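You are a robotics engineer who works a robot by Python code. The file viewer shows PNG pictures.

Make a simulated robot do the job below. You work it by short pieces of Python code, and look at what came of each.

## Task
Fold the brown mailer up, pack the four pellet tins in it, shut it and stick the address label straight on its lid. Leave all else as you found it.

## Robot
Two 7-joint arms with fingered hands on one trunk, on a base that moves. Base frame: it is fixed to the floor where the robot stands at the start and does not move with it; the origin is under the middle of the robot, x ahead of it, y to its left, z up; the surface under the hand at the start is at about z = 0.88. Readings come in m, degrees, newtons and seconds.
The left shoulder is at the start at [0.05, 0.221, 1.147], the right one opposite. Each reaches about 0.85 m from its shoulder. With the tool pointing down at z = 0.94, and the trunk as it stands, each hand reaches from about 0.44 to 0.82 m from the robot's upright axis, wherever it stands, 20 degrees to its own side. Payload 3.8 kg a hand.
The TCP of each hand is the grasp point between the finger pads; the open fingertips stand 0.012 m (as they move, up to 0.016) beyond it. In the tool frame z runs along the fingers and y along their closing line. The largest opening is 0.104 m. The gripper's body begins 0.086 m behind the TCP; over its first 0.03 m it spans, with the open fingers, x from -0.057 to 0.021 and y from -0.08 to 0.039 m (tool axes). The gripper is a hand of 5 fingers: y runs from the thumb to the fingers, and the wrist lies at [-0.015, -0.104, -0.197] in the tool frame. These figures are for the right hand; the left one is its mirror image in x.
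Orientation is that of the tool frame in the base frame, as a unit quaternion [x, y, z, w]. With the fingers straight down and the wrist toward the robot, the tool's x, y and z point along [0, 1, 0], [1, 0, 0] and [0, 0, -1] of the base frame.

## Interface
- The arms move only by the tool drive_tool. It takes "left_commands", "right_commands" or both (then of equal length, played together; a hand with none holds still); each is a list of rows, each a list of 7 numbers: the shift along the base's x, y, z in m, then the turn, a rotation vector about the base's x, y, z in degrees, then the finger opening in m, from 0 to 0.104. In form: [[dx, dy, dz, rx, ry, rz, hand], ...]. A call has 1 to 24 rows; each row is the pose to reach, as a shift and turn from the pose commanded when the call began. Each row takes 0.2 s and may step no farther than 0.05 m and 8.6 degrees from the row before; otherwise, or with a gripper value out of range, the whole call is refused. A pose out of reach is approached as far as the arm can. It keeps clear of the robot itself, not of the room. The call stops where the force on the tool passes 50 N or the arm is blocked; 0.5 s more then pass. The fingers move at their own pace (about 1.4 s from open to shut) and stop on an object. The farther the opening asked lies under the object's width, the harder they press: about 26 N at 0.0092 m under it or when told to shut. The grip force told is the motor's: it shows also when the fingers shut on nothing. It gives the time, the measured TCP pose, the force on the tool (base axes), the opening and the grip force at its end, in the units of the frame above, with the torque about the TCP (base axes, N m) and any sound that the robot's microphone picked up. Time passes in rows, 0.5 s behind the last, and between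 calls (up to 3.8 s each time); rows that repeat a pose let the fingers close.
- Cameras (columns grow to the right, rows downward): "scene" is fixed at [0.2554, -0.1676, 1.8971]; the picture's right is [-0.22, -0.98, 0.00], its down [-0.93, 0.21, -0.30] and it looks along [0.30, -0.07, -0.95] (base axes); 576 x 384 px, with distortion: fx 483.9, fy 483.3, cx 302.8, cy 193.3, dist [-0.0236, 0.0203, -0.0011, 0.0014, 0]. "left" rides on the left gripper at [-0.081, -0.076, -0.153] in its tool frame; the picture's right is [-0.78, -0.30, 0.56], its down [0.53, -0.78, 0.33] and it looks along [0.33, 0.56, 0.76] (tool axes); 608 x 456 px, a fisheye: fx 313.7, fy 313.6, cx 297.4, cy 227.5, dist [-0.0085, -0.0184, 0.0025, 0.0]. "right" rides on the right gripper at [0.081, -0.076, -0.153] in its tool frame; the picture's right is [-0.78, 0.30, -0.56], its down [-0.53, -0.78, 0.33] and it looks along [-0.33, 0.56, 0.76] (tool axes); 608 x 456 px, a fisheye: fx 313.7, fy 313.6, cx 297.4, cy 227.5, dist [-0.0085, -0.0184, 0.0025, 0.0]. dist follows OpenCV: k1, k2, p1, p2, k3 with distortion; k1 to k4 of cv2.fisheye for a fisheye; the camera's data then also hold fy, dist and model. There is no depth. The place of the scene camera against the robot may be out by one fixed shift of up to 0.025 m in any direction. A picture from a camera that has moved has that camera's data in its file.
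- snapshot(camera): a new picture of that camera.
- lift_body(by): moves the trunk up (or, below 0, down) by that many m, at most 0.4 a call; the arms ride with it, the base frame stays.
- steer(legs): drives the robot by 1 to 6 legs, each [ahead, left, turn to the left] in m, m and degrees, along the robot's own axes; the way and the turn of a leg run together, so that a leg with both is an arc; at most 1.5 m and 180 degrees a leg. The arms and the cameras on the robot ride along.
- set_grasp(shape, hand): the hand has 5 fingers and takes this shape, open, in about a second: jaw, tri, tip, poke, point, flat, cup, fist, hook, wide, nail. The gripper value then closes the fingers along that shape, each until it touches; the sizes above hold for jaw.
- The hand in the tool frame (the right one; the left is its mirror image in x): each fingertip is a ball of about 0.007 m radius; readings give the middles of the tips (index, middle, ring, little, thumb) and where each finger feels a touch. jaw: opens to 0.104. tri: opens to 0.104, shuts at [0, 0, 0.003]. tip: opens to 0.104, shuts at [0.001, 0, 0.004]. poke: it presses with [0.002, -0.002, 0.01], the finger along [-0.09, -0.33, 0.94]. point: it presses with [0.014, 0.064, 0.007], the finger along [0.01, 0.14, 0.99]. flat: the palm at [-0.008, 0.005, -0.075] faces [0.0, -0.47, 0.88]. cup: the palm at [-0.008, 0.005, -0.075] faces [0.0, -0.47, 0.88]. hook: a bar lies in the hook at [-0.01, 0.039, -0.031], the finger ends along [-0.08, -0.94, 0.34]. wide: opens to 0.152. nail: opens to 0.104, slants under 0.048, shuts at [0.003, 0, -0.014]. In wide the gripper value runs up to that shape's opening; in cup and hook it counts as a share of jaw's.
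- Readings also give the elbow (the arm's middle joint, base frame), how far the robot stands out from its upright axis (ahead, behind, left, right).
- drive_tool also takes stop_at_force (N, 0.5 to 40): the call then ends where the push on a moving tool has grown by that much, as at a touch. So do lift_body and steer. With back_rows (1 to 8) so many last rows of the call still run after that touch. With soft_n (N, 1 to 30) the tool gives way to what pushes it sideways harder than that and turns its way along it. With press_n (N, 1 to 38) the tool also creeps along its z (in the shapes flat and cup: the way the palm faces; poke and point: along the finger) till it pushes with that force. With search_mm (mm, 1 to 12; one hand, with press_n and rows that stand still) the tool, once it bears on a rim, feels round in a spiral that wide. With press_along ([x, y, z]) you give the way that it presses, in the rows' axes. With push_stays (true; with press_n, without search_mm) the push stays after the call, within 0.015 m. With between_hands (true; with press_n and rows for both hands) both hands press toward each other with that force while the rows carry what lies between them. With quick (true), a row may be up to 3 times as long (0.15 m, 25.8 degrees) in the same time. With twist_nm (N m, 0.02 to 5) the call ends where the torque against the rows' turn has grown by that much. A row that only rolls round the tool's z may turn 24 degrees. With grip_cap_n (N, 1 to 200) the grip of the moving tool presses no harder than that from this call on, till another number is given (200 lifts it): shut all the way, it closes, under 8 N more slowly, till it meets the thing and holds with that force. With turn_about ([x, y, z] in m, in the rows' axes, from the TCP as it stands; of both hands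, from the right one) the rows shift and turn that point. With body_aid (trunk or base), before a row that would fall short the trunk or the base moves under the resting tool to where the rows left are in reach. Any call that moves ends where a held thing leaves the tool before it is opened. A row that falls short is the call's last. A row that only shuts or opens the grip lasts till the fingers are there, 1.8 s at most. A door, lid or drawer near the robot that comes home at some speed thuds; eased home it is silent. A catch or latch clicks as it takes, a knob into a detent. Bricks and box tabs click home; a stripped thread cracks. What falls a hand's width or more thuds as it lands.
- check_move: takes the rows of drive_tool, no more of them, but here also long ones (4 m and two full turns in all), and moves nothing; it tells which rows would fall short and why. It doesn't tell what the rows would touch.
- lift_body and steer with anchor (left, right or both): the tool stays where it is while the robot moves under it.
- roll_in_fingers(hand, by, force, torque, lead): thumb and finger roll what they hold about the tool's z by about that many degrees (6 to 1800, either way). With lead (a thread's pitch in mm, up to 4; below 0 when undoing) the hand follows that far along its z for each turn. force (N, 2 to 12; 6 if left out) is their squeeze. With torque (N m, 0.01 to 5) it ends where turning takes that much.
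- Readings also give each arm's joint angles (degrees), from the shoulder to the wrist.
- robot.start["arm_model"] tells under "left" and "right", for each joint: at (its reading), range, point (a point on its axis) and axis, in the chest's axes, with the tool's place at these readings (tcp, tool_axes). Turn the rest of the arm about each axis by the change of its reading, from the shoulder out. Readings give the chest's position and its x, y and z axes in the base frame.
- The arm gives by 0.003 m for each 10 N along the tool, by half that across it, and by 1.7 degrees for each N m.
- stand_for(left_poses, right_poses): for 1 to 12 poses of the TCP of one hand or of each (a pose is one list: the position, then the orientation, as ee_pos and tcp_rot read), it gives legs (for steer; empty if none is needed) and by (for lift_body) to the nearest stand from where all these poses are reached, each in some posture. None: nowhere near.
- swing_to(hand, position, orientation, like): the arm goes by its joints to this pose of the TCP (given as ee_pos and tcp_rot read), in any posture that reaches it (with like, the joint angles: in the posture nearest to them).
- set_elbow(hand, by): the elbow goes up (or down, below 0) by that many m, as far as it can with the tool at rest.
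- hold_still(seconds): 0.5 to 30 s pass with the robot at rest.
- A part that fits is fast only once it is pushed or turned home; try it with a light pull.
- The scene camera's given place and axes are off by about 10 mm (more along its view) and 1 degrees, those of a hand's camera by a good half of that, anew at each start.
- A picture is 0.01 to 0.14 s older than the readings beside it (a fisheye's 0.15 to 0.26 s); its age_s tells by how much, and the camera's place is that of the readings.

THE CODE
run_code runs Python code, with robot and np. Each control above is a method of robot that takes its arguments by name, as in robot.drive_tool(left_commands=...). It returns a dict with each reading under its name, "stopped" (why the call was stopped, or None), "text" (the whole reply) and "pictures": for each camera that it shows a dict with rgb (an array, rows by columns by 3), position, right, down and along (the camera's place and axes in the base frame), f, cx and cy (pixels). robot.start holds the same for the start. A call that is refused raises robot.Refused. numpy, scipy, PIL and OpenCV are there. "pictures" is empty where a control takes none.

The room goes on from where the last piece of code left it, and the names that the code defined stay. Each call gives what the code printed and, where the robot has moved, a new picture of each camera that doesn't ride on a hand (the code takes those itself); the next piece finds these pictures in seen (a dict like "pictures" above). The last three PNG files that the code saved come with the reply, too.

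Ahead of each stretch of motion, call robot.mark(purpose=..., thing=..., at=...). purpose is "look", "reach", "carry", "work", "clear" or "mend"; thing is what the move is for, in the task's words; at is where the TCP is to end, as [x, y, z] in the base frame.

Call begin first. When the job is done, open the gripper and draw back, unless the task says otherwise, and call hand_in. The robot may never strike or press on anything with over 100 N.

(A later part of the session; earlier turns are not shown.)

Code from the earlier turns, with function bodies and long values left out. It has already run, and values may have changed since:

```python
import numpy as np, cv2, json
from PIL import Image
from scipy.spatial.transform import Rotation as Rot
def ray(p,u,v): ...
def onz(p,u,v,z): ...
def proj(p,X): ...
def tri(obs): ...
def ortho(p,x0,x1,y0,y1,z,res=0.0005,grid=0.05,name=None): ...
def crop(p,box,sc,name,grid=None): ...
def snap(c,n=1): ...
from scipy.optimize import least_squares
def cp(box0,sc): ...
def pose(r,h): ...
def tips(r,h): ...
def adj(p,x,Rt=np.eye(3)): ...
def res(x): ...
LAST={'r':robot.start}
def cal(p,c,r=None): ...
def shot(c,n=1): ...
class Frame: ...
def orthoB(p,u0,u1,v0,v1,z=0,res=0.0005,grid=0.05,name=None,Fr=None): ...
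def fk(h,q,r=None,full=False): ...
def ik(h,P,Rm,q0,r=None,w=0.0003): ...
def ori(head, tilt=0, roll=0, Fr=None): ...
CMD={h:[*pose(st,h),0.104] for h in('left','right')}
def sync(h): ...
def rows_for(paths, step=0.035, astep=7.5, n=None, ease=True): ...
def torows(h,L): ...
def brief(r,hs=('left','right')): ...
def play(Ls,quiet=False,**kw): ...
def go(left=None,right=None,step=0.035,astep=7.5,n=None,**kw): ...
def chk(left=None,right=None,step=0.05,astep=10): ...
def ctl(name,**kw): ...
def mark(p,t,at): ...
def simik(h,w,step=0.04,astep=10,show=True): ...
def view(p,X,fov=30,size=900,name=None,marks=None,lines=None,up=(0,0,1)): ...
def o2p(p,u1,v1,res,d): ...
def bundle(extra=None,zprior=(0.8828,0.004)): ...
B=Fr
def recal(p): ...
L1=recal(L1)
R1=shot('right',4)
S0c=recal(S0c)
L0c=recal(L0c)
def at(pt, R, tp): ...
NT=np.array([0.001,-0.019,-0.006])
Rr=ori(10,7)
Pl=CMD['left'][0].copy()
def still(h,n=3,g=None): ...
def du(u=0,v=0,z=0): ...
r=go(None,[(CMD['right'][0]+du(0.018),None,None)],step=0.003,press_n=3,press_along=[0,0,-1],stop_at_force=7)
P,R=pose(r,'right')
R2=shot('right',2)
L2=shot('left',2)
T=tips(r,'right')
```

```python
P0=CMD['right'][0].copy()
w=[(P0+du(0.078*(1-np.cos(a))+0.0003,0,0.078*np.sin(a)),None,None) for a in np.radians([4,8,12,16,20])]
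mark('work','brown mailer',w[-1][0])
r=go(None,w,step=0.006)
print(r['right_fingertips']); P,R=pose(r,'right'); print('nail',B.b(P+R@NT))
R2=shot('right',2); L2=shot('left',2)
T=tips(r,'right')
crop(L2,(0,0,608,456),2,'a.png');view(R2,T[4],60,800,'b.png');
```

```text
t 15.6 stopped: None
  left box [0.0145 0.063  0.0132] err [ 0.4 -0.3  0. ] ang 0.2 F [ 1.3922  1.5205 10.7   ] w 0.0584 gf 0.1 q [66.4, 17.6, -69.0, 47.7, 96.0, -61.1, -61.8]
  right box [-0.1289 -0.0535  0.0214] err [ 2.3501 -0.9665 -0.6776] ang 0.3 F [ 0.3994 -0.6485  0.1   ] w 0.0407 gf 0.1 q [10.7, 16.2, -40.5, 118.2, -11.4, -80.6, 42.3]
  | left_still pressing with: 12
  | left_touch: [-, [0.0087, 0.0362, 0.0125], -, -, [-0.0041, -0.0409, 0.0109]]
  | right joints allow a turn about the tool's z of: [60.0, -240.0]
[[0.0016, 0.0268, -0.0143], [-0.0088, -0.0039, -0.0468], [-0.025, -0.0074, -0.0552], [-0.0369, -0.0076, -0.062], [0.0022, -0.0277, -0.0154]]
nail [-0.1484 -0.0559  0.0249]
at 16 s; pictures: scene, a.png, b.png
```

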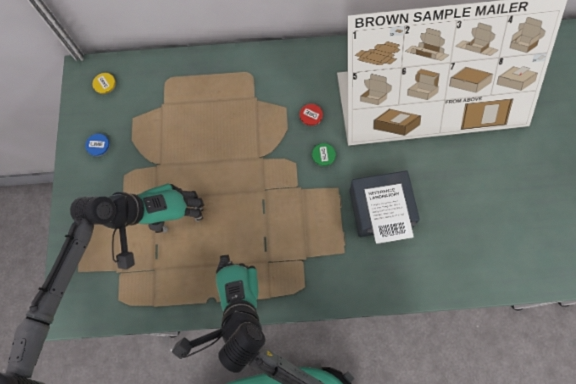

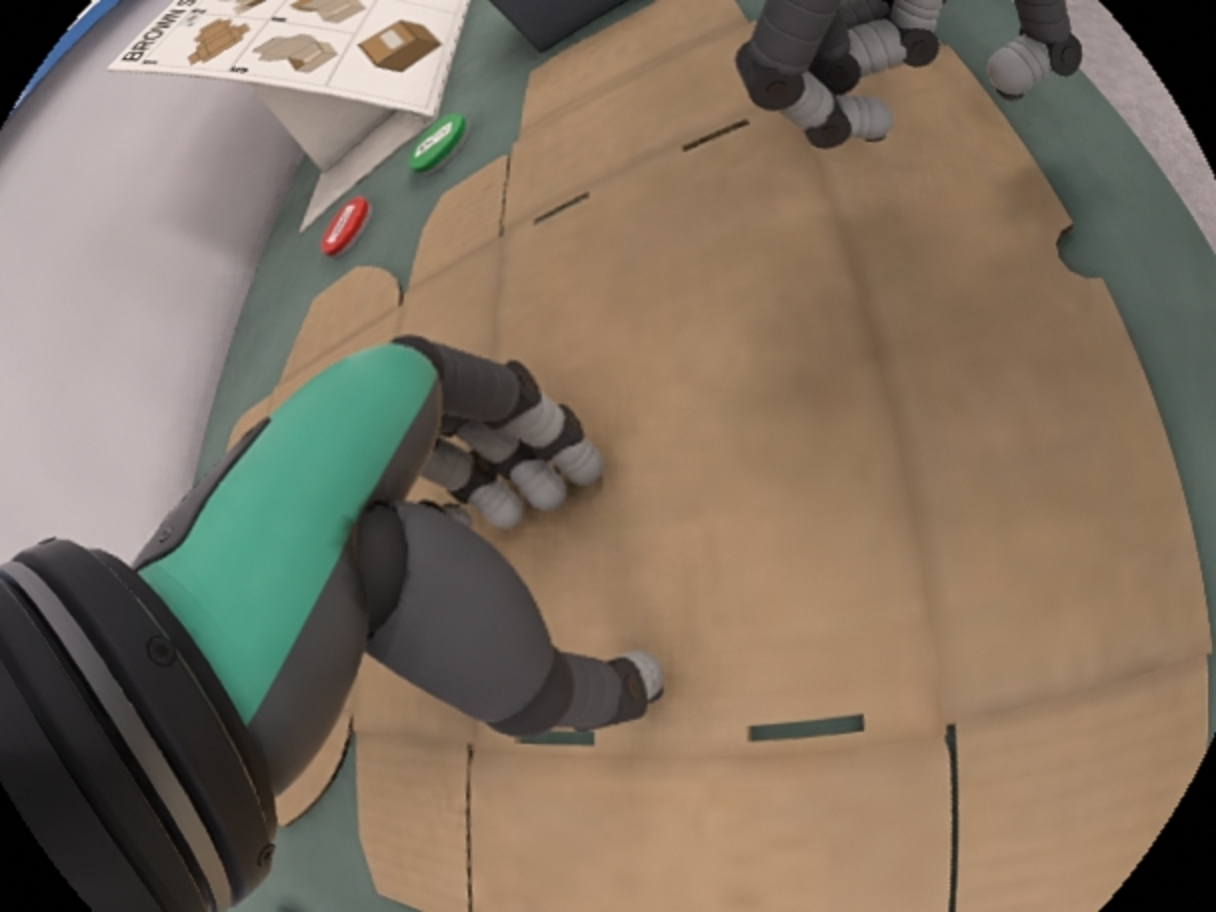

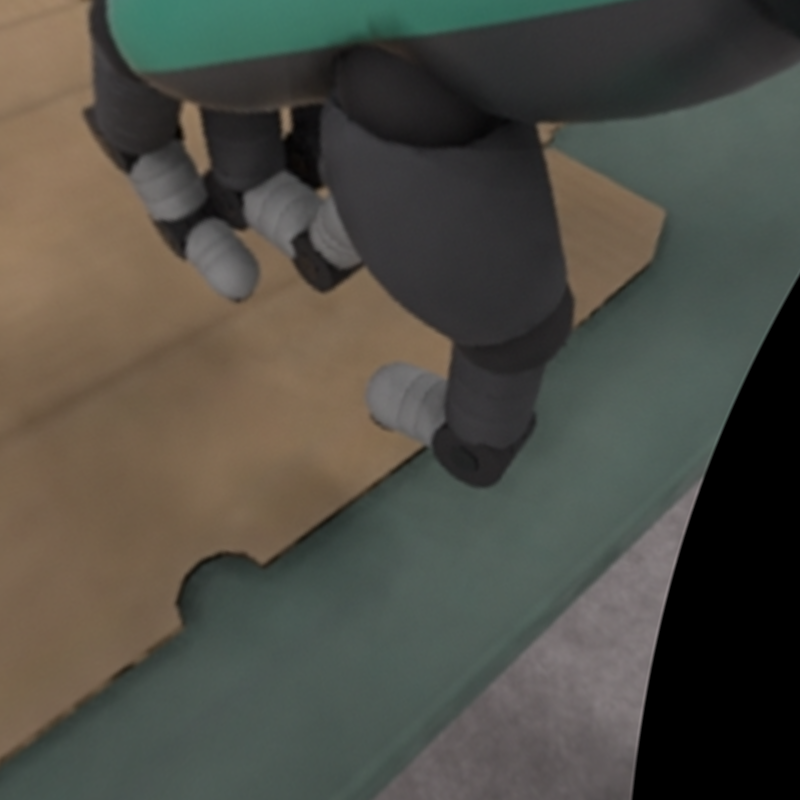

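```python
R2=shot('right',6); L2=shot('left',6)
orthoB(R2,-0.22,-0.05,-0.15,0.15,res=0.00025,grid=0.01,name='a.png')
T=tips(LAST['r'],'right')
def gam(im,g=0.6): return (255*(im/255.)**g).astype(np.uint8)
a=view(L2,T[4],12,600)['im']; b=view(L2,T[0],12,600)['im']; c=view(R2,T[4],18,600)['im']; d=view(R2,T[0],18,600)['im']
Image.fromarray(gam(np.vstack([np.hstack([a,b]),np.hstack([c,d])]))).save('b.png')
print(B.b(L2['position']),B.b(R2['position']),B.b(T))
```

```text
[-0.0891  0.1096  0.1682] [-0.2311  0.0057  0.1596] [[-0.1048 -0.0476  0.0389]
 [-0.1371 -0.0638  0.0673]
 [-0.1387 -0.0805  0.0752]
 [-0.1377 -0.0924  0.082 ]
 [-0.1583 -0.0564  0.0331]]
at 16 s; pictures: a.png, b.png
```

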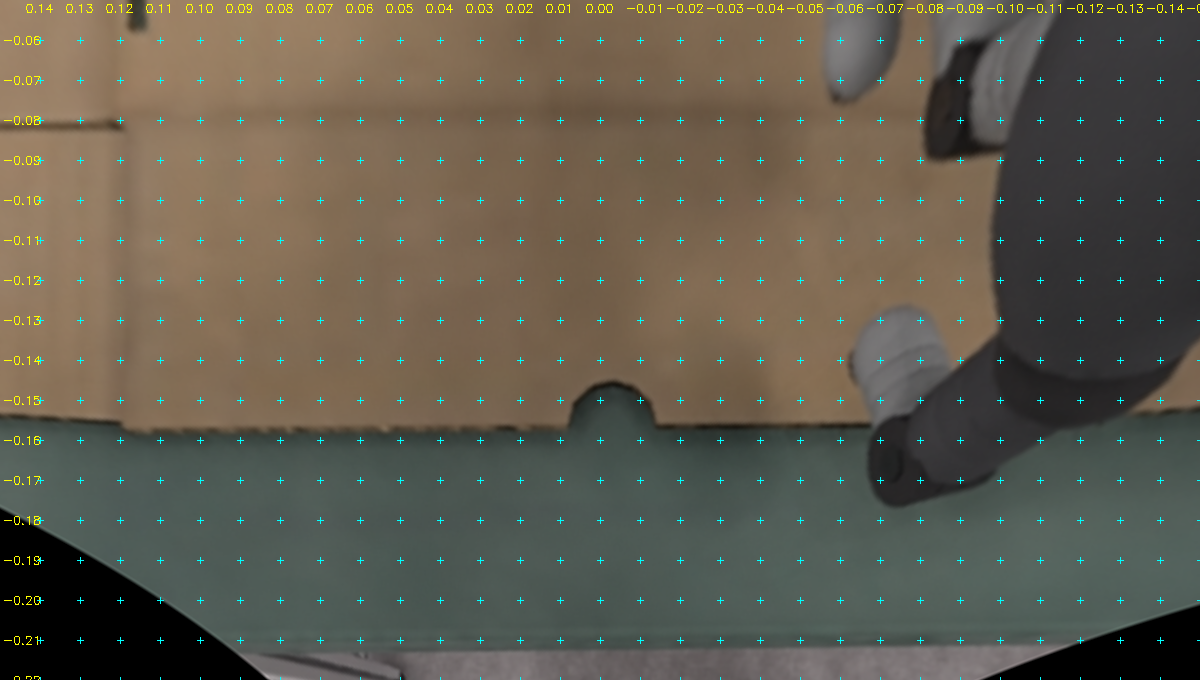

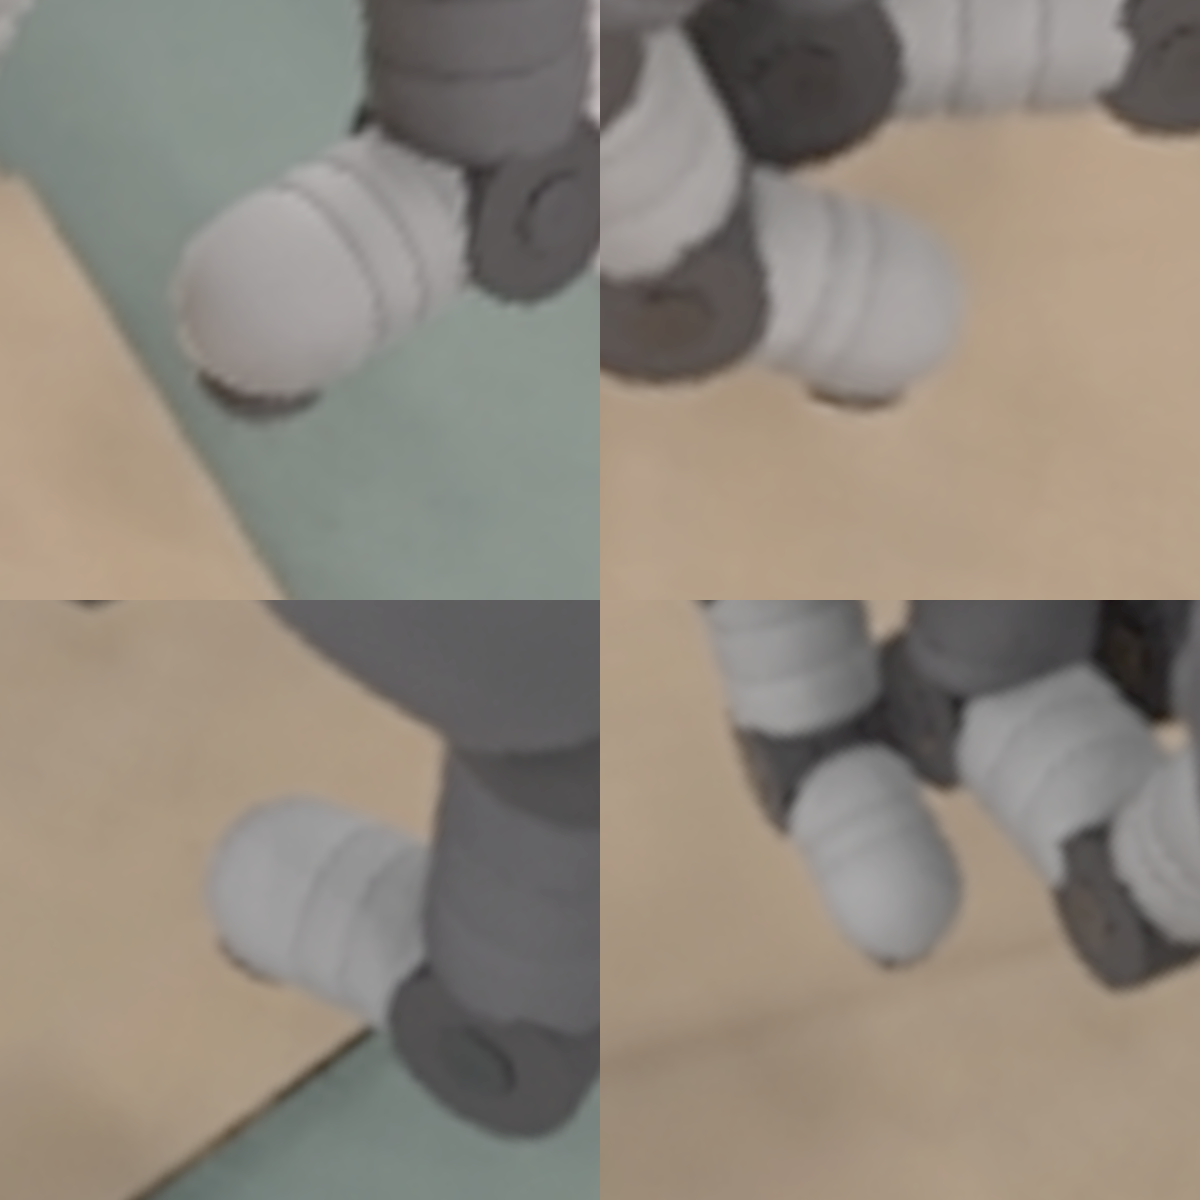

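```python
Rr=ori(5,7)
w=[(B.w(-0.140,-0.053,0.017),Rr,0.056)]
mark('mend','brown mailer',w[-1][0])
r=go(None,w,n=4)
print(r['right_fingertips'])
R2=shot('right',4); L2=shot('left',4)
T=tips(r,'right')
V1=view(L2,(T[0]+T[4])/2,32,1000,None,marks=T);V2=view(R2,(T[0]+T[4])/2,45,1000,None,marks=T)
Image.fromarray(gam(V1['im'])).save('a.png');Image.fromarray(gam(V2['im'])).save('b.png')
```

```text
t 17.6 stopped: None
  left box [0.0151 0.0628 0.0129] err [ 1.  -0.6 -0.3] ang 0.3 F [ 0.392   0.7657 11.9   ] w 0.0589 gf 0.1 q [66.4, 17.6, -69.0, 47.8, 96.0, -61.1, -61.9]
  right box [-0.138  -0.0522  0.0166] err [ 2.1144  0.5093 -0.4364] ang 0.2 F [ 0.1539  0.3261 -0.6   ] w 0.0557 gf 0.1 q [9.3, 14.2, -41.4, 117.9, -16.2, -83.0, 46.3]
  | left_still pressing with: 12
  | left_touch: [-, [0.0079, 0.0362, 0.0119], -, -, [-0.0038, -0.0416, 0.011]]
  | right joints allow a turn about the tool's z of: [60.0, -250.0]
[[-0.0006, 0.035, -0.0079], [-0.0088, -0.0039, -0.0468], [-0.025, -0.0074, -0.0552], [-0.0369, -0.0076, -0.062], [-0.0004, -0.0359, -0.0093]]
at 18 s; pictures: scene, a.png, b.png
```

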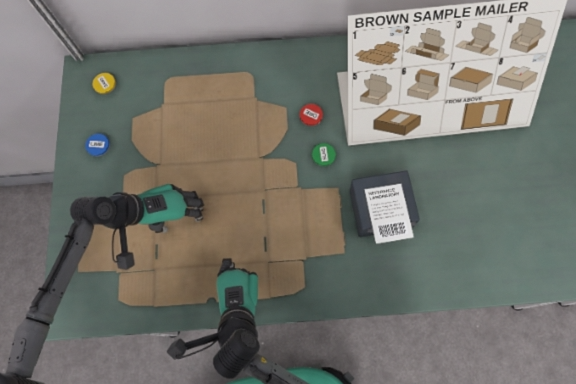

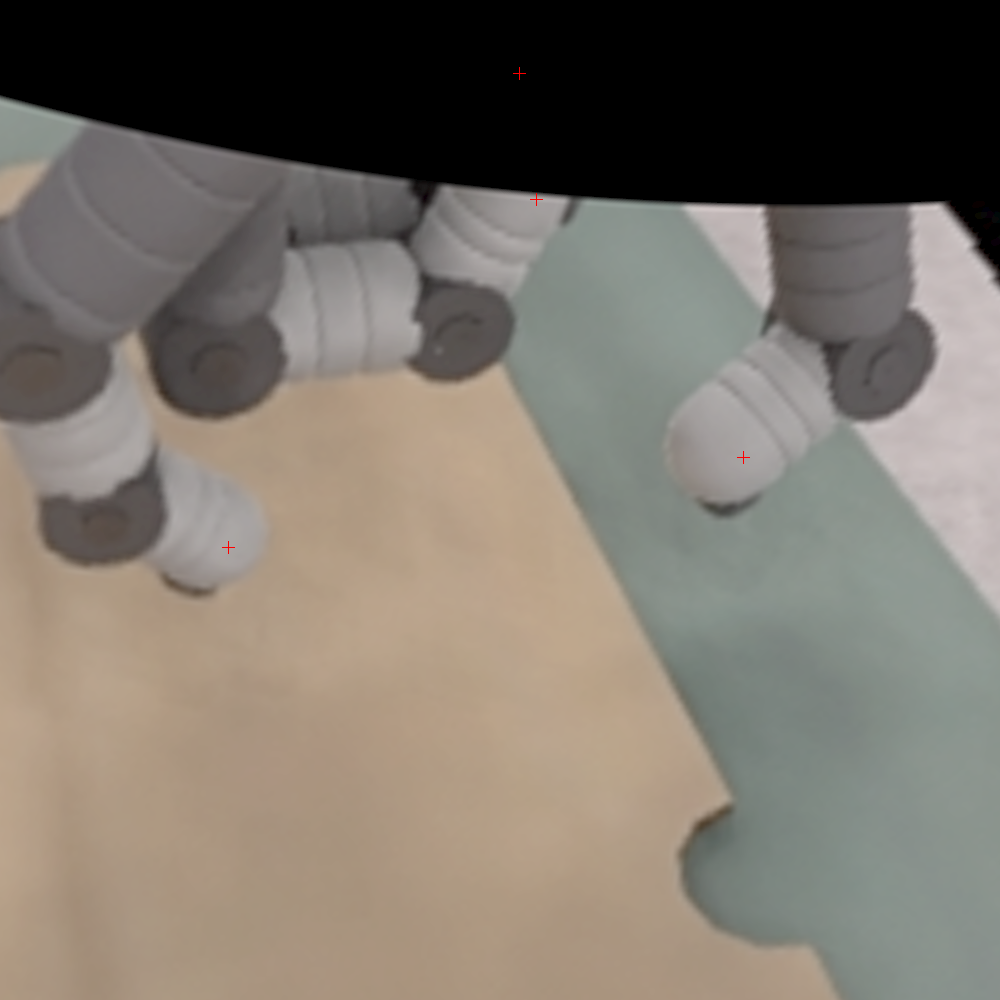

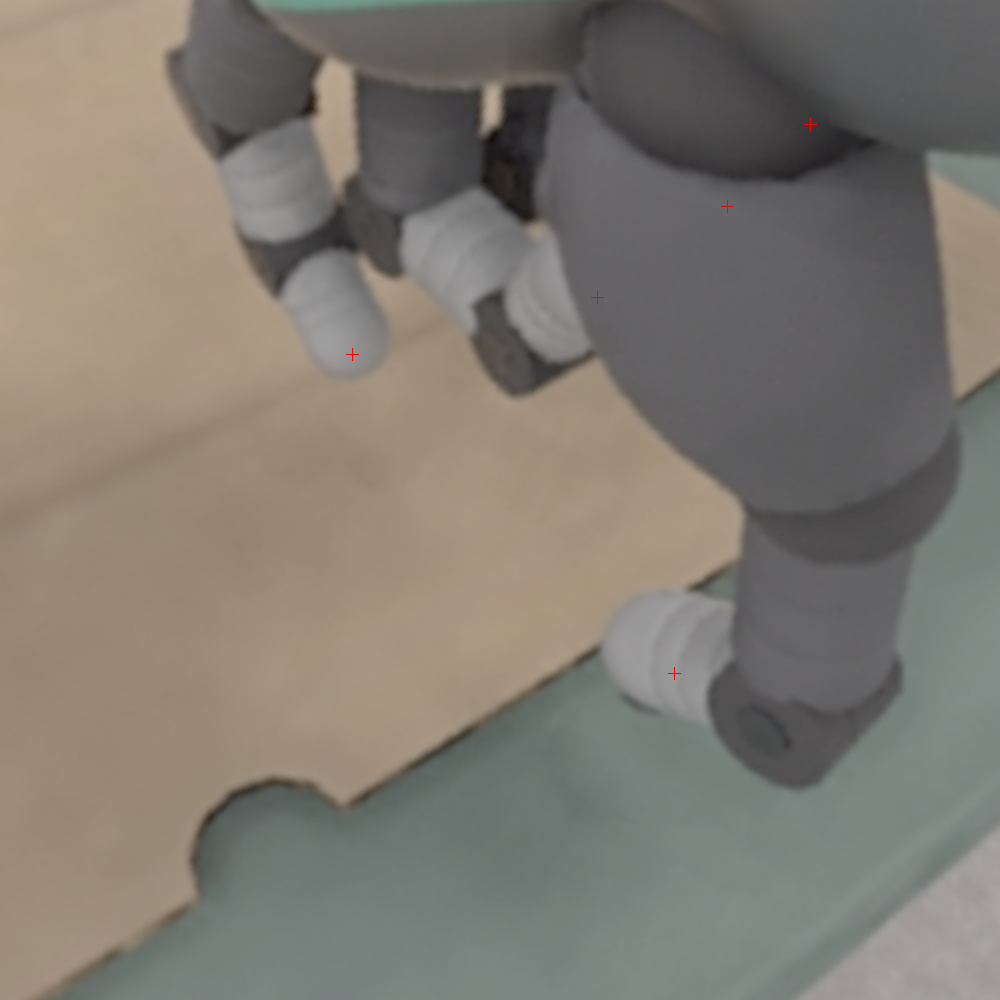

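```python
mark('mend','brown mailer',CMD['right'][0]+du(0.003,0,-0.016))
r=go(None,[(CMD['right'][0]+du(0.002,0,-0.010),None,None),(CMD['right'][0]+du(0.003,0,-0.022),None,None)],step=0.003,stop_at_force=2)
print(r['right_fingertips'], B.b(tips(r,'right'))[4])
r=go(None,[(CMD['right'][0]+du(0.016),None,None)],step=0.0015,press_n=2,press_along=[0,0,-1],stop_at_force=8)
print(r['right_fingertips'], B.b(tips(r,'right'))[4])
R2=shot('right',4); L2=shot('left',4)
T=tips(r,'right')
V1=view(L2,T[4],24,800,None);V2=view(R2,T[4],35,800,None)
Image.fromarray(gam(np.hstack([V1['im'],V2['im']]))).save('a.png')
orthoB(R2,-0.22,-0.05,-0.15,0.15,res=0.00025,grid=0.01,name='b.png');
```

```text
t 19.6 stopped: stopped in row 7 (right hand): the force on the tool changed by as much as was asked; the commanded pose now lies on the row's line, as far along as the tool got
  left box [0.0149 0.0625 0.0129] err [ 0.7 -0.9 -0.3] ang 0.3 F [ 0.011   0.6082 11.1   ] w 0.0603 gf 0.1 q [66.4, 17.5, -69.0, 47.7, 96.0, -61.1, -61.9]
  right box [-0.1344 -0.0523  0.0018] err [2.6468 0.349  6.7636] ang 0.4 F [ 0.8683 -1.0844  0.7   ] w 0.0557 gf 0.1 q [8.7, 14.4, -41.4, 115.9, -16.6, -80.6, 47.1]
  | left_still pressing with: 12
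  | left_touch: [-, [0.008, 0.0373, 0.0116], -, -, [-0.0047, -0.0439, 0.0105]]
  | right_touch: [-, -, -, -, [-0.0036, -0.0331, -0.0002]]
  | right joints allow a turn about the tool's z of: [60.0, -250.0]
  | stopped in row 7 (right hand): the force on the tool changed by as much as was asked; the commanded pose now lies on the row's line, as far along as the tool got
[[-0.0006, 0.035, -0.0079], [-0.0088, -0.0039, -0.0468], [-0.025, -0.0074, -0.0552], [-0.0369, -0.0076, -0.062], [-0.0003, -0.0357, -0.0092]] [-0.1708 -0.0559  0.0066]
t 22.2 stopped: None
  left box [0.0145 0.0632 0.0132] err [ 0.5 -0.1  0. ] ang 0.3 F [ 1.0148  0.6558 10.8   ] w 0.0604 gf 0.1 q [66.3, 17.7, -69.0, 47.9, 95.9, -60.8, -61.6]
  right box [-0.1213 -0.0536  0.0041] err [-3.0272 -0.8547  2.3   ] ang 0.4 F [-6.7338 -2.312   4.4   ] w 0.0562 gf 0.1 q [10.5, 13.7, -40.3, 113.8, -14.8, -80.2, 45.9]
  | left_still pressing with: 12
  | left_touch: [-, [0.0077, 0.0383, 0.0118], -, -, [-0.002, -0.0421, 0.0123]]
  | right_touch: [-, -, -, -, [-0.0016, -0.0352, 0.0]]
  | right joints allow a turn about the tool's z of: [60.0, -240.0]
[[-0.0006, 0.035, -0.0079], [-0.0088, -0.0039, -0.0468], [-0.025, -0.0074, -0.0552], [-0.0369, -0.0076, -0.062], [0.0, -0.0373, -0.0081]] [-0.1591 -0.057   0.0078]
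at 22 s; pictures: scene, a.png, b.png
```

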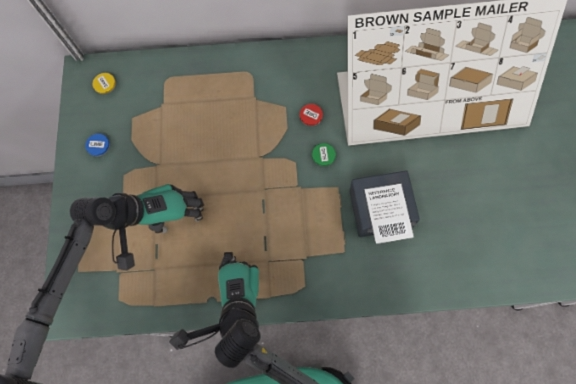

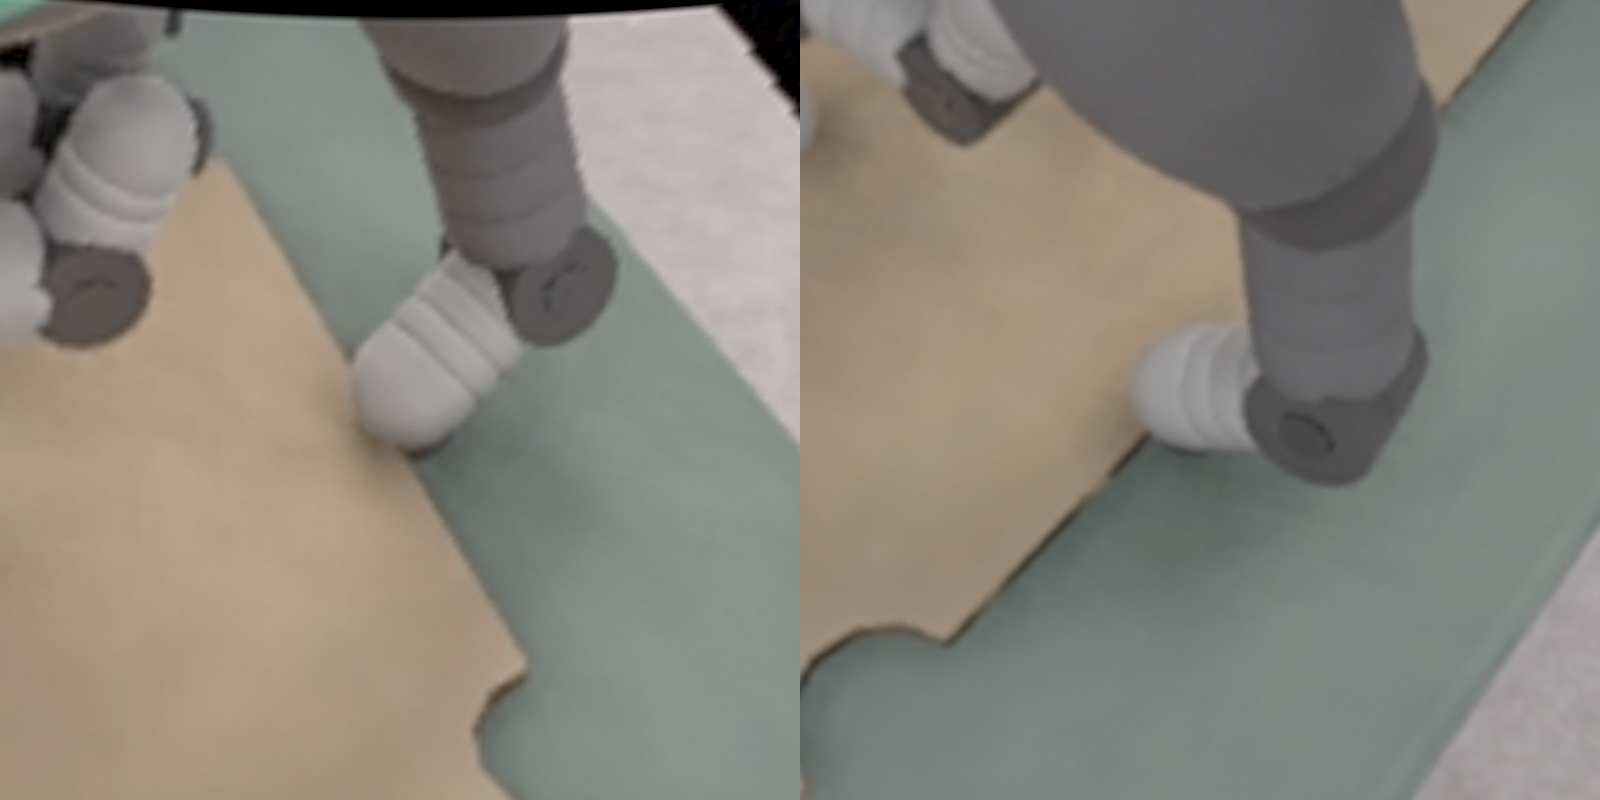

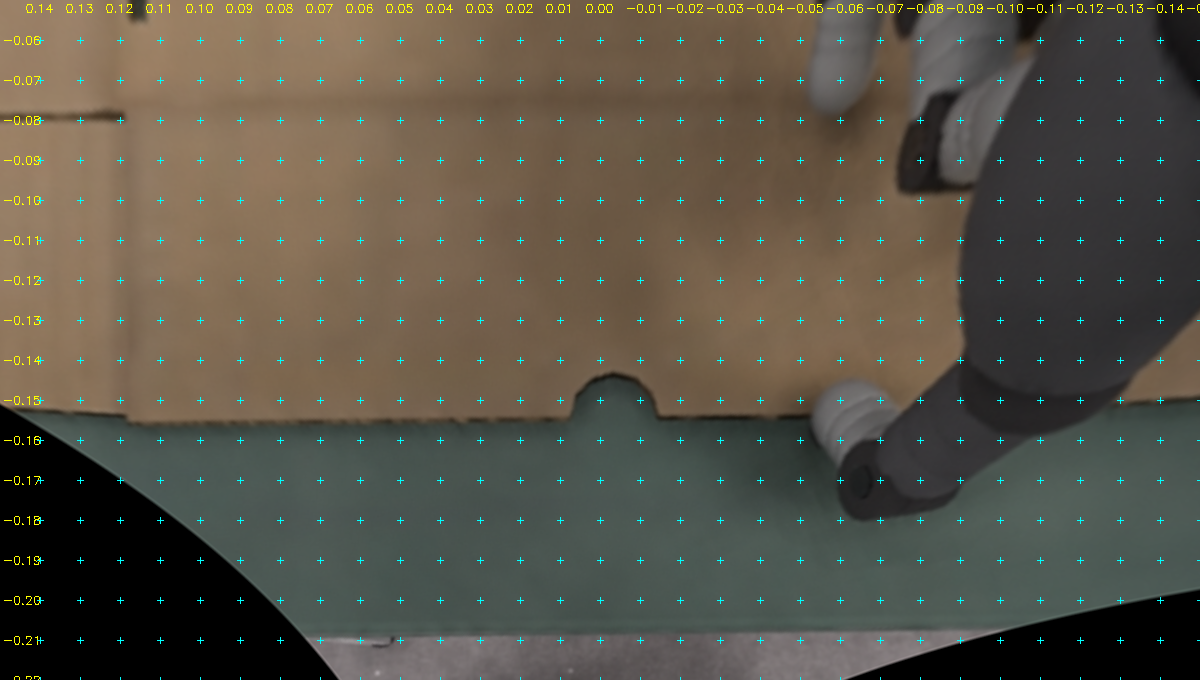

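```python
P0=CMD['right'][0].copy()
w=[(P0+du(0.078*(1-np.cos(a))+0.0005,0,0.078*np.sin(a)),None,None) for a in np.radians([2,4,6,8])]
mark('work','brown mailer',w[-1][0])
r=go(None,w,step=0.003)
print(r['right_fingertips'], B.b(tips(r,'right'))[4])
R2=shot('right',2); L2=shot('left',2)
T=tips(r,'right')
V1=view(L2,T[4],30,800,None);V2=view(R2,T[4],45,800,None)
Image.fromarray(gam(np.hstack([V1['im'],V2['im']]))).save('a.png')
```

```text
t 23.5 stopped: None
  left box [0.0153 0.0628 0.0127] err [ 1.2 -0.6 -0.5] ang 0.2 F [ 1.7219  0.6595 11.5   ] w 0.0585 gf 0.1 q [66.4, 17.5, -69.0, 47.6, 96.0, -61.2, -62.0]
  right box [-0.1172 -0.0515  0.0159] err [3.1545 1.5846 0.9445] ang 0.3 F [-0.7364  0.1942 -0.4   ] w 0.0551 gf 0.1 q [11.3, 13.3, -39.9, 114.6, -14.6, -81.3, 45.2]
  | left_still pressing with: 12
  | left_touch: [[-0.0088, 0.0404, 0.012], [0.0077, 0.0356, 0.012], -, -, [-0.0021, -0.0412, 0.0114]]
  | right joints allow a turn about the tool's z of: [60.0, -240.0]
[[-0.0006, 0.035, -0.0079], [-0.0088, -0.0039, -0.0468], [-0.025, -0.0074, -0.0552], [-0.0369, -0.0076, -0.062], [0.0, -0.0345, -0.0085]] [-0.1523 -0.0547  0.0202]
at 23 s; pictures: scene, a.png
```

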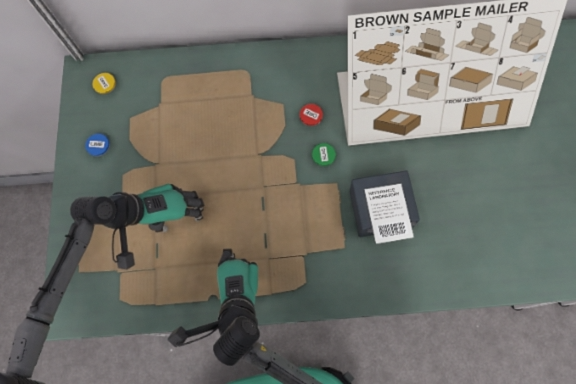

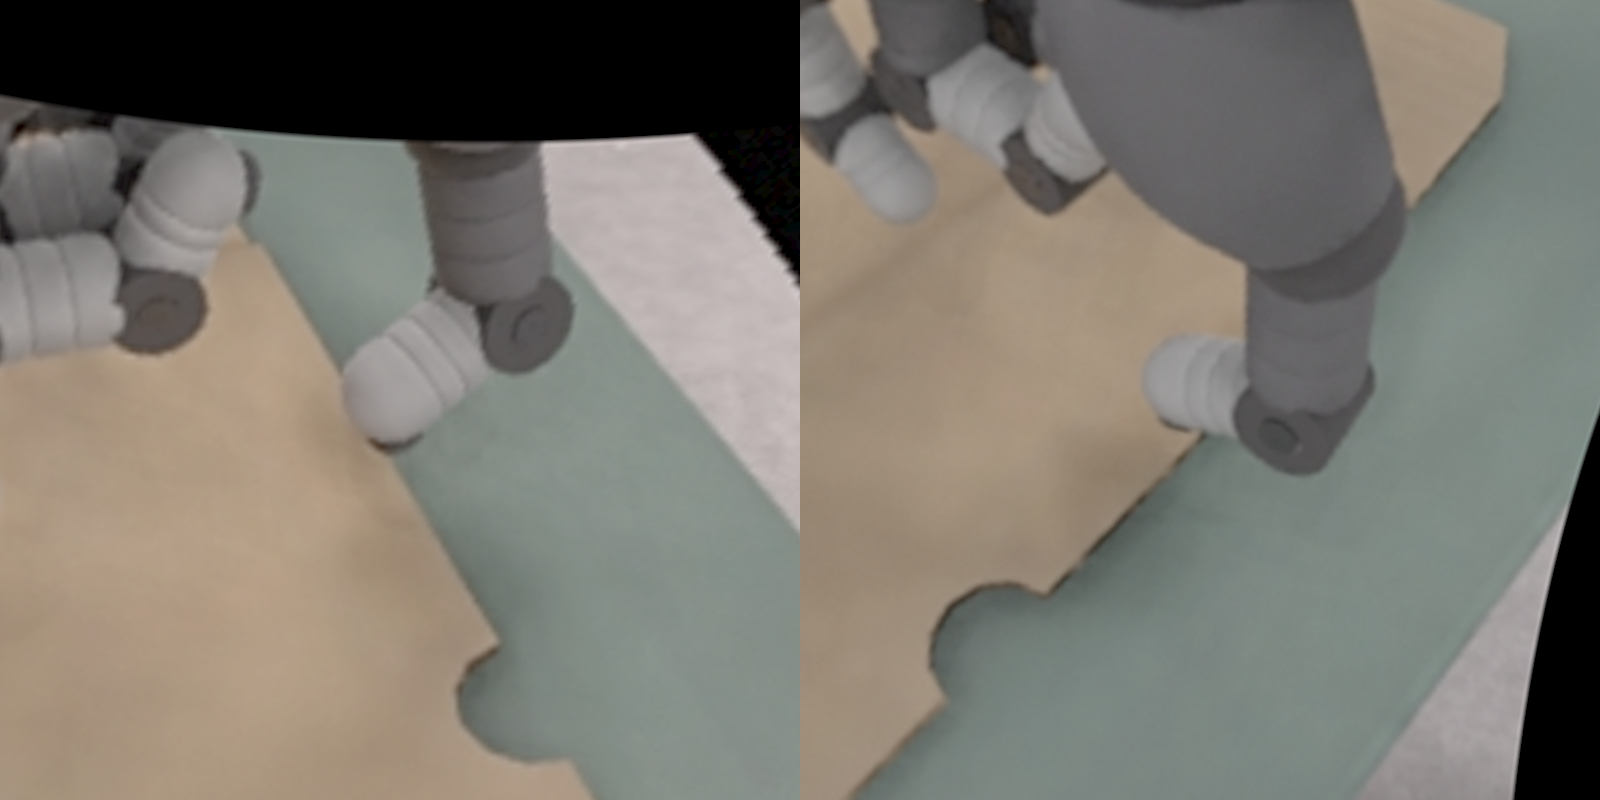

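```python
def mir(P,su=1,sv=1): return [(u*su,v*sv) for u,v in P]
EAR=[(0.082,0.121),(0.082,0.192),(0.085,0.1953),(0.1392,0.1953),(0.152,0.171),(0.155,0.121)]
DUST=[(0.159,0.1125),(0.163,0.130),(0.173,0.146),(0.197,0.166),(0.2265,0.181),(0.281,0.181),(0.304,0.1125)]
PAN={'base':(None,None,None,[(-.079,-.1235),(.079,-.1235),(.079,.1235),(-.079,.1235)]),
'front':('base',(-.079,0),(0,1),[(-.079,-.121),(-.157,-.121),(-.157,.121),(-.079,.121)]),
'back':('base',(.079,0),(0,-1),[(.079,-.121),(.158,-.121),(.158,.121),(.079,.121)]),
'lid':('back',(.158,0),(0,-1),[(.158,-.1125),(.3125,-.1125),(.3125,.1125),(.158,.1125)]),
'tuck':('lid',(.3125,0),(0,-1),[(.3125,-.1075),(.366,-.107),(.380,-.101),(.386,-.086),(.386,.086),(.380,.101),(.366,.107),(.3125,.1075)])}
for s_,sv in(('L',1),('R',-1)):
    PAN['earF'+s_]=('front',(0,.121*sv),(sv,0),mir(EAR,-1,sv)); PAN['earB'+s_]=('back',(0,.121*sv),(sv,0),mir(EAR,1,sv))
    PAN['side'+s_]=('base',(0,.1235*sv),(sv,0),mir([(-.080,.1235),(-.080,.202),(.080,.202),(.080,.1235)],1,sv))
    PAN['top'+s_]=('side'+s_,(0,.202*sv),(sv,0),mir([(-.0765,.202),(-.0765,.208),(.0765,.208),(.0765,.202)],1,sv))
    PAN['in'+s_]=('top'+s_,(0,.208*sv),(sv,0),mir([(-.0763,.208),(-.0734,.2841),(.0734,.2841),(.0763,.208)],1,sv))
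    PAN['dust'+s_]=('lid',(0,.1125*sv),(sv,0),mir(DUST,1,sv))
def panT(n,A):
    par,p,a,_=PAN[n]
    if par is None: return Rot.from_euler('xy',[A.get('roll',0),A.get('pitch',0)],degrees=True).as_matrix(),np.array([0,0,A.get('dz',0.)])
    Rp,tp=panT(par,A); Ri=Rot.from_rotvec(np.array([*a,0.])*np.radians(A.get(n,0))).as_matrix(); p=np.array([*p,0.])
    return Rp@Ri,tp+Rp@(p-Ri@p)
def pp(n,pts,A,Fr=None,world=True):
    R,t=panT(n,A); P=np.atleast_2d(np.array(pts,float))
    if P.shape[1]==2: P=np.c_[P,np.zeros(len(P))]
    Q=P@R.T+t
    return (Fr or B).w(Q) if world else Q
def dense(P,d=0.006):
    P=np.array(P,float); out=[]
    for a,b in zip(P,np.roll(P,-1,0)):
        k=max(1,int(np.linalg.norm(b-a)/d)); out+=[a+(b-a)*i/k for i in range(k)]
    return np.array(out)
def outlines(A,Fr=None,only=None): return [pp(n,dense(PAN[n][3]),A,Fr) for n in PAN if only is None or n in only]
def overlay(p,A,Fr=None,box=None,sc=2,name=None,only=None,g=1.0,marks=None):
    h,w=p['rgb'].shape[:2]; box=box or(0,0,w,h); im=gam(crop(p,box,sc,None,20 if sc>2 else 50),g).copy()
    for l in outlines(A,Fr,only):
        d=l-p['position']; ok=(d@p['along'])/np.linalg.norm(d,axis=1)>0.2
        uv=(proj(p,l)-box[:2]+0.5)*sc
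        for q in uv[ok]: cv2.circle(im,(int(q[0]),int(q[1])),1,(0,255,255),-1)
    if marks is not None:
        for q in (proj(p,marks)-box[:2]+0.5)*sc: cv2.drawMarker(im,(int(q[0]),int(q[1])),(255,0,0),cv2.MARKER_CROSS,10,1)
    if name: Image.fromarray(im).save(name)
    return im
from scipy.ndimage import map_coordinates
def brown(p):
    a=p['rgb'].astype(float); return (a[...,0]-a[...,1])/(a.sum(2)/3+8)
def fitblank(pics,A,Fr,keys=(),pose_free=True,only=None,rng=(8,4,2.5),verbose=True):
    # edge fit: brown card against the green table
    y=np.array([Fr.o[0],Fr.o[1],Fr.yaw]+[A.get(k,0) for k in keys],float); y00=y.copy()
    def st_(y):
        A2=dict(A); A2.update(dict(zip(keys,y[3:]))); return A2,Frame(y[0],y[1],y[2],Fr.o[2])
    for rr in rng:
        A2,F2=st_(y); M=[]
        for p in pics:
            b=brown(p); H,W=b.shape
            for n in PAN:
                if only and n not in only: continue
                D=dense(PAN[n][3],0.005); D2=D+(np.roll(D,-1,0)-D)*0.5
                uv=proj(p,pp(n,D2,A2,F2)); t=proj(p,pp(n,np.roll(D,-1,0),A2,F2))-proj(p,pp(n,D,A2,F2))
                t/=np.linalg.norm(t,axis=1)[:,None]+1e-9; nr=np.c_[-t[:,1],t[:,0]]
                cen=proj(p,pp(n,D.mean(0),A2,F2))[0]; nr*=np.sign(((uv-cen)*nr).sum(1))[:,None]
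                ss=np.arange(-rr-2,rr+2.01,0.25); sel=[]
                for i in range(len(D2)):
                    if not(12<uv[i,0]<W-12 and 12<uv[i,1]<H-12): continue
                    pr=map_coordinates(b,[uv[i,1]+ss*nr[i,1],uv[i,0]+ss*nr[i,0]],order=1)
                    hi=pr[:4].mean(); lo=pr[-4:].mean()
                    if hi>0.10 and lo<-0.10:
                        k=np.argmax(pr<(hi+lo)/2); s0=np.interp((hi+lo)/2,[pr[k],pr[k-1]],[ss[k],ss[k-1]])
                        sel.append((i,s0))
                if sel:
                    I=[a for a,_ in sel]; M.append((p,n,D2[I],uv[I]+np.array([a for _,a in sel])[:,None]*nr[I],nr[I]))
        def f(y):
            A2,F2=st_(y)
            return np.concatenate([((proj(p,pp(n,D,A2,F2))-q)*nr).sum(1) for p,n,D,q,nr in M]+[(y[:3]-y00[:3])*np.array([1,1,.002])*(1 if pose_free else 1e5),(y[3:]-y00[3:])*0.002])
        so=least_squares(f,y,loss='soft_l1',f_scale=0.5,x_scale=[.001,.001,.3]+[1]*len(keys)); y=so.x
    A2,F2=st_(y)
    if verbose: print('fit',F2.o,'%.2f'%F2.yaw,{k:round(A2[k],1) for k in keys},'n',len(so.fun),'med',np.median(abs(so.fun)).round(2))
    return A2,F2
B0=Frame(*B.o[:2],B.yaw,B.o[2])
fitblank([S0c],{},B0); fitblank([L0c],{},B0); fitblank([L1],{},B0); fitblank([R1],{},B0)
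S=shot('scene',2)
_,Fs=fitblank([S],{},B0,rng=(10,6,4,2.5)); fitblank([L2],{},Fs); fitblank([R2],{},Fs)
overlay(S,{},Fs,(60,50,380,330),4,'a.png');
# table edge
crop(R2,(0,150,330,456),3,'b.png',20);
```

```text
fit [ 0.5661 -0.008   0.8812] -8.45 {} n 365 med 0.43
fit [ 0.5648 -0.0091  0.8812] -8.14 {} n 123 med 0.36
fit [ 0.5646 -0.0091  0.8812] -9.19 {} n 99 med 0.18
fit [ 0.5641 -0.006   0.8812] -8.46 {} n 212 med 0.78
fit [ 0.5716 -0.01    0.8812] -6.66 {} n 355 med 0.41
fit [ 0.5679 -0.0021  0.8812] -6.48 {} n 73 med 0.42
fit [ 0.5709 -0.0157  0.8812] -6.46 {} n 139 med 0.46
at 23 s; pictures: a.png, b.png
```

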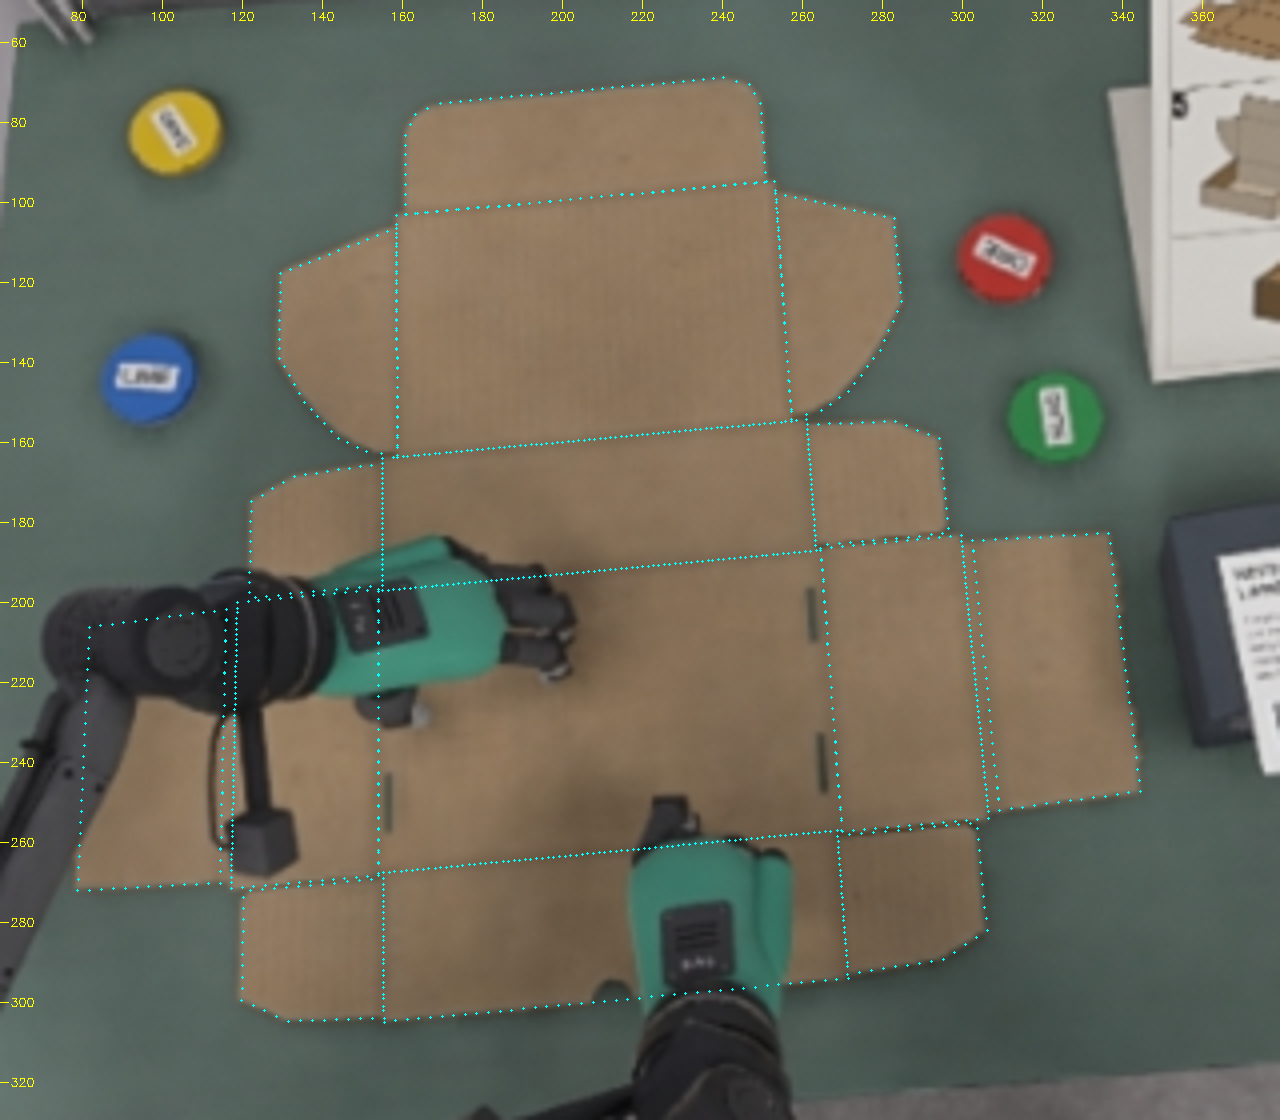

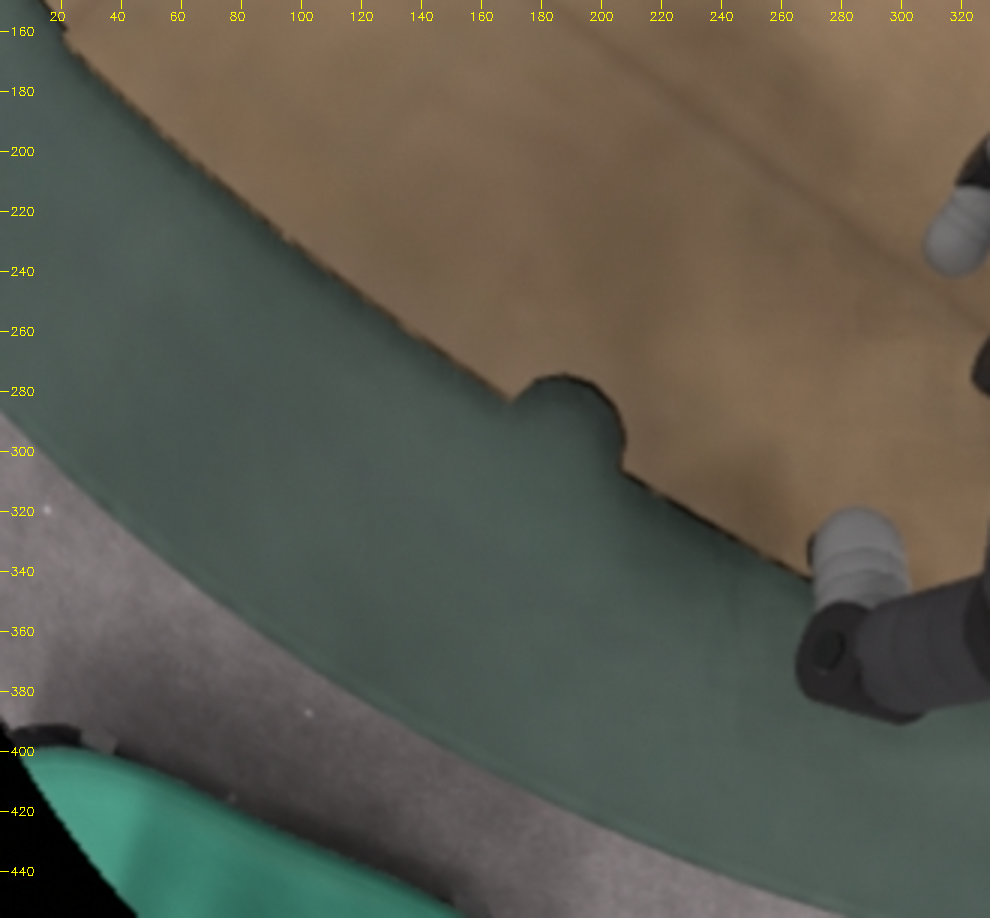

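```python
TB=Frame(*B0.w(-0.2085,0,0)[:2],-7.7,B0.o[2])   # table edge frame: u=0 on the edge
B=Fs
print('front edge in table frame',TB.b(B.w(-0.157,-0.06,0)),TB.b(B.w(-0.157,0.06,0)),TB.b(B.o))
TH40=np.array([0.0014,-0.0279,-0.0152])
def atw(Pw,R,tp): return np.array(Pw)-R@np.array(tp)
Rr=ori(35,30,Fr=TB)
wr=[(atw(TB.w(-0.018,-0.058,0.022),ori(28,24,Fr=TB),TH40),ori(28,24,Fr=TB),0.04),(atw(TB.w(-0.019,-0.058,-0.0135),Rr,TH40),Rr,0.04)]
c=chk(None,wr); simik('right',wr,0.03)
print(TB.b(wr[-1][0]+Rr@np.array([0.0016,0.0268,-0.0143])))
```

```text
front edge in table frame [ 0.0585 -0.0667  0.    ] [0.0563 0.0533 0.    ] [ 0.2143 -0.0038  0.    ]
every row is in reach
right fingertips at the last pose, as now bent (base frame): [[0.388, -0.007, 0.892], [0.344, -0.039, 0.906], [0.346, -0.056, 0.912], [0.347, -0.069, 0.917], [0.334, -0.034, 0.858]]
[-0.149 -0.045  0.016] [  7.  19. -42. 121. -15. -75.  45.] 0.0000 0.0 elb [ 0.064 -0.297  0.982] ws 0.359
[-0.17  -0.042  0.017] [  3.  24. -44. 125. -17. -67.  45.] 0.0000 0.0 elb [ 0.043 -0.323  0.988] ws 0.339
[-0.191 -0.039  0.019] [ -1.  30. -45. 129. -20. -58.  46.] 0.0000 0.0 elb [ 0.025 -0.349  0.998] ws 0.323
[-0.205 -0.036  0.011] [ -5.  35. -46. 129. -23. -48.  48.] 0.0000 0.0 elb [ 0.01  -0.37   1.009] ws 0.322
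[-0.207 -0.033 -0.013] [ -8.  36. -45. 124. -29. -34.  51.] 0.0000 0.0 elb [-0.002 -0.377  1.015] ws 0.345
[ 0.0201 -0.0304  0.0131]
at 23 s; pictures: scene
```

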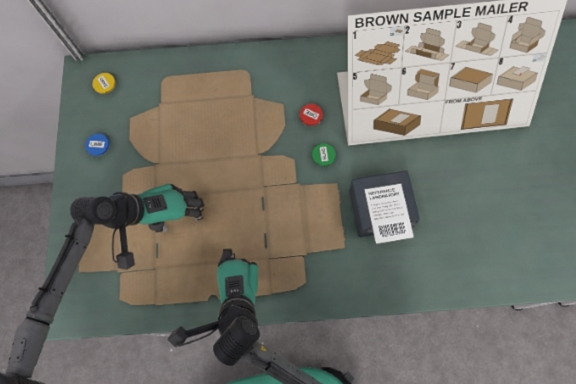

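```python
mark('reach','brown mailer',wr[-1][0])
r=go(None,wr,step=0.02,astep=6)
if not r['stopped']:
    sync('left')
    d=TB.R@np.array([-0.0865,0,0]); Rz=Rot.from_euler('z',-1.0,degrees=True).as_matrix()
    wl=[(CMD['left'][0]+d,Rz@CMD['left'][1],None)]
    mark('work','brown mailer',wl[-1][0])
    r=go(wl,None,step=0.011,press_n=9,push_stays=True)
    S=shot('scene',2); R2=shot('right',1); L2=shot('left',1)
    _,B=fitblank([S],{},Frame(*(B.o+d)[:2],B.yaw-1,B.o[2]),rng=(10,6,4,2.5))
    print(TB.b(B.w(-0.157,-0.06,0)),TB.b(tips(r,'right')))
    crop(R2,(0,0,608,456),2,'a.png');crop(L2,(0,0,608,456),2,'b.png')
```

```text
t 25.4 stopped: None
  left box [0.0113 0.0635 0.0132] err [ 1.1 -0.7  0. ] ang 0.2 F [ 0.1522  0.4205 12.    ] w 0.0604 gf 0.1 q [66.5, 17.4, -69.1, 47.5, 95.9, -61.3, -61.9]
  right box [-0.205  -0.0347 -0.0143] err [ 2.039  -1.5514 -1.6228] ang 0.6 F [-0.4205  0.1522  0.1   ] w 0.0407 gf 0.0 q [-6.8, 36.2, -45.7, 123.2, -30.4, -34.5, 52.8]
  | left_still pressing with: 12
  | left_touch: [-, [0.0081, 0.0354, 0.0119], -, -, [-0.0052, -0.0422, 0.012]]
  | right joints allow a turn about the tool's z of: [40.0, -90.0]
t 27.4 stopped: None
  left box [-0.0755  0.0645  0.0137] err [-0.38   -0.4898  0.5   ] ang 0.3 F [ 2.9319 -0.9664  8.1   ] w 0.056 gf 0.6 q [59.1, 35.4, -70.3, 81.1, 89.6, -56.7, -46.4]
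  right box [-0.2045 -0.0345 -0.0144] err [ 2.539  -1.4514 -1.7228] ang 0.6 F [ 0.9816  0.2153 -0.5   ] w 0.0408 gf 0.0 q [-6.8, 36.2, -45.7, 123.3, -30.3, -34.6, 52.7]
  | left_still pressing with: 9
  | left_touch: [[-0.0101, 0.0376, 0.0115], [0.0076, 0.0363, 0.0122], -, -, [0.0009, -0.0386, 0.012]]
  | left joints allow a turn about the tool's z of: [70.0, -150.0]
fit [ 0.4919 -0.0035  0.8812] -6.43 {} n 95 med 0.41
[-0.0212 -0.0716  0.    ] [[ 0.0228 -0.0321  0.0108]
 [-0.0068 -0.0644  0.0241]
 [-0.0036 -0.0818  0.0297]
 [-0.0008 -0.0926  0.0357]
 [-0.0166 -0.0581 -0.0155]]
at 27 s; pictures: scene, a.png, b.png
```

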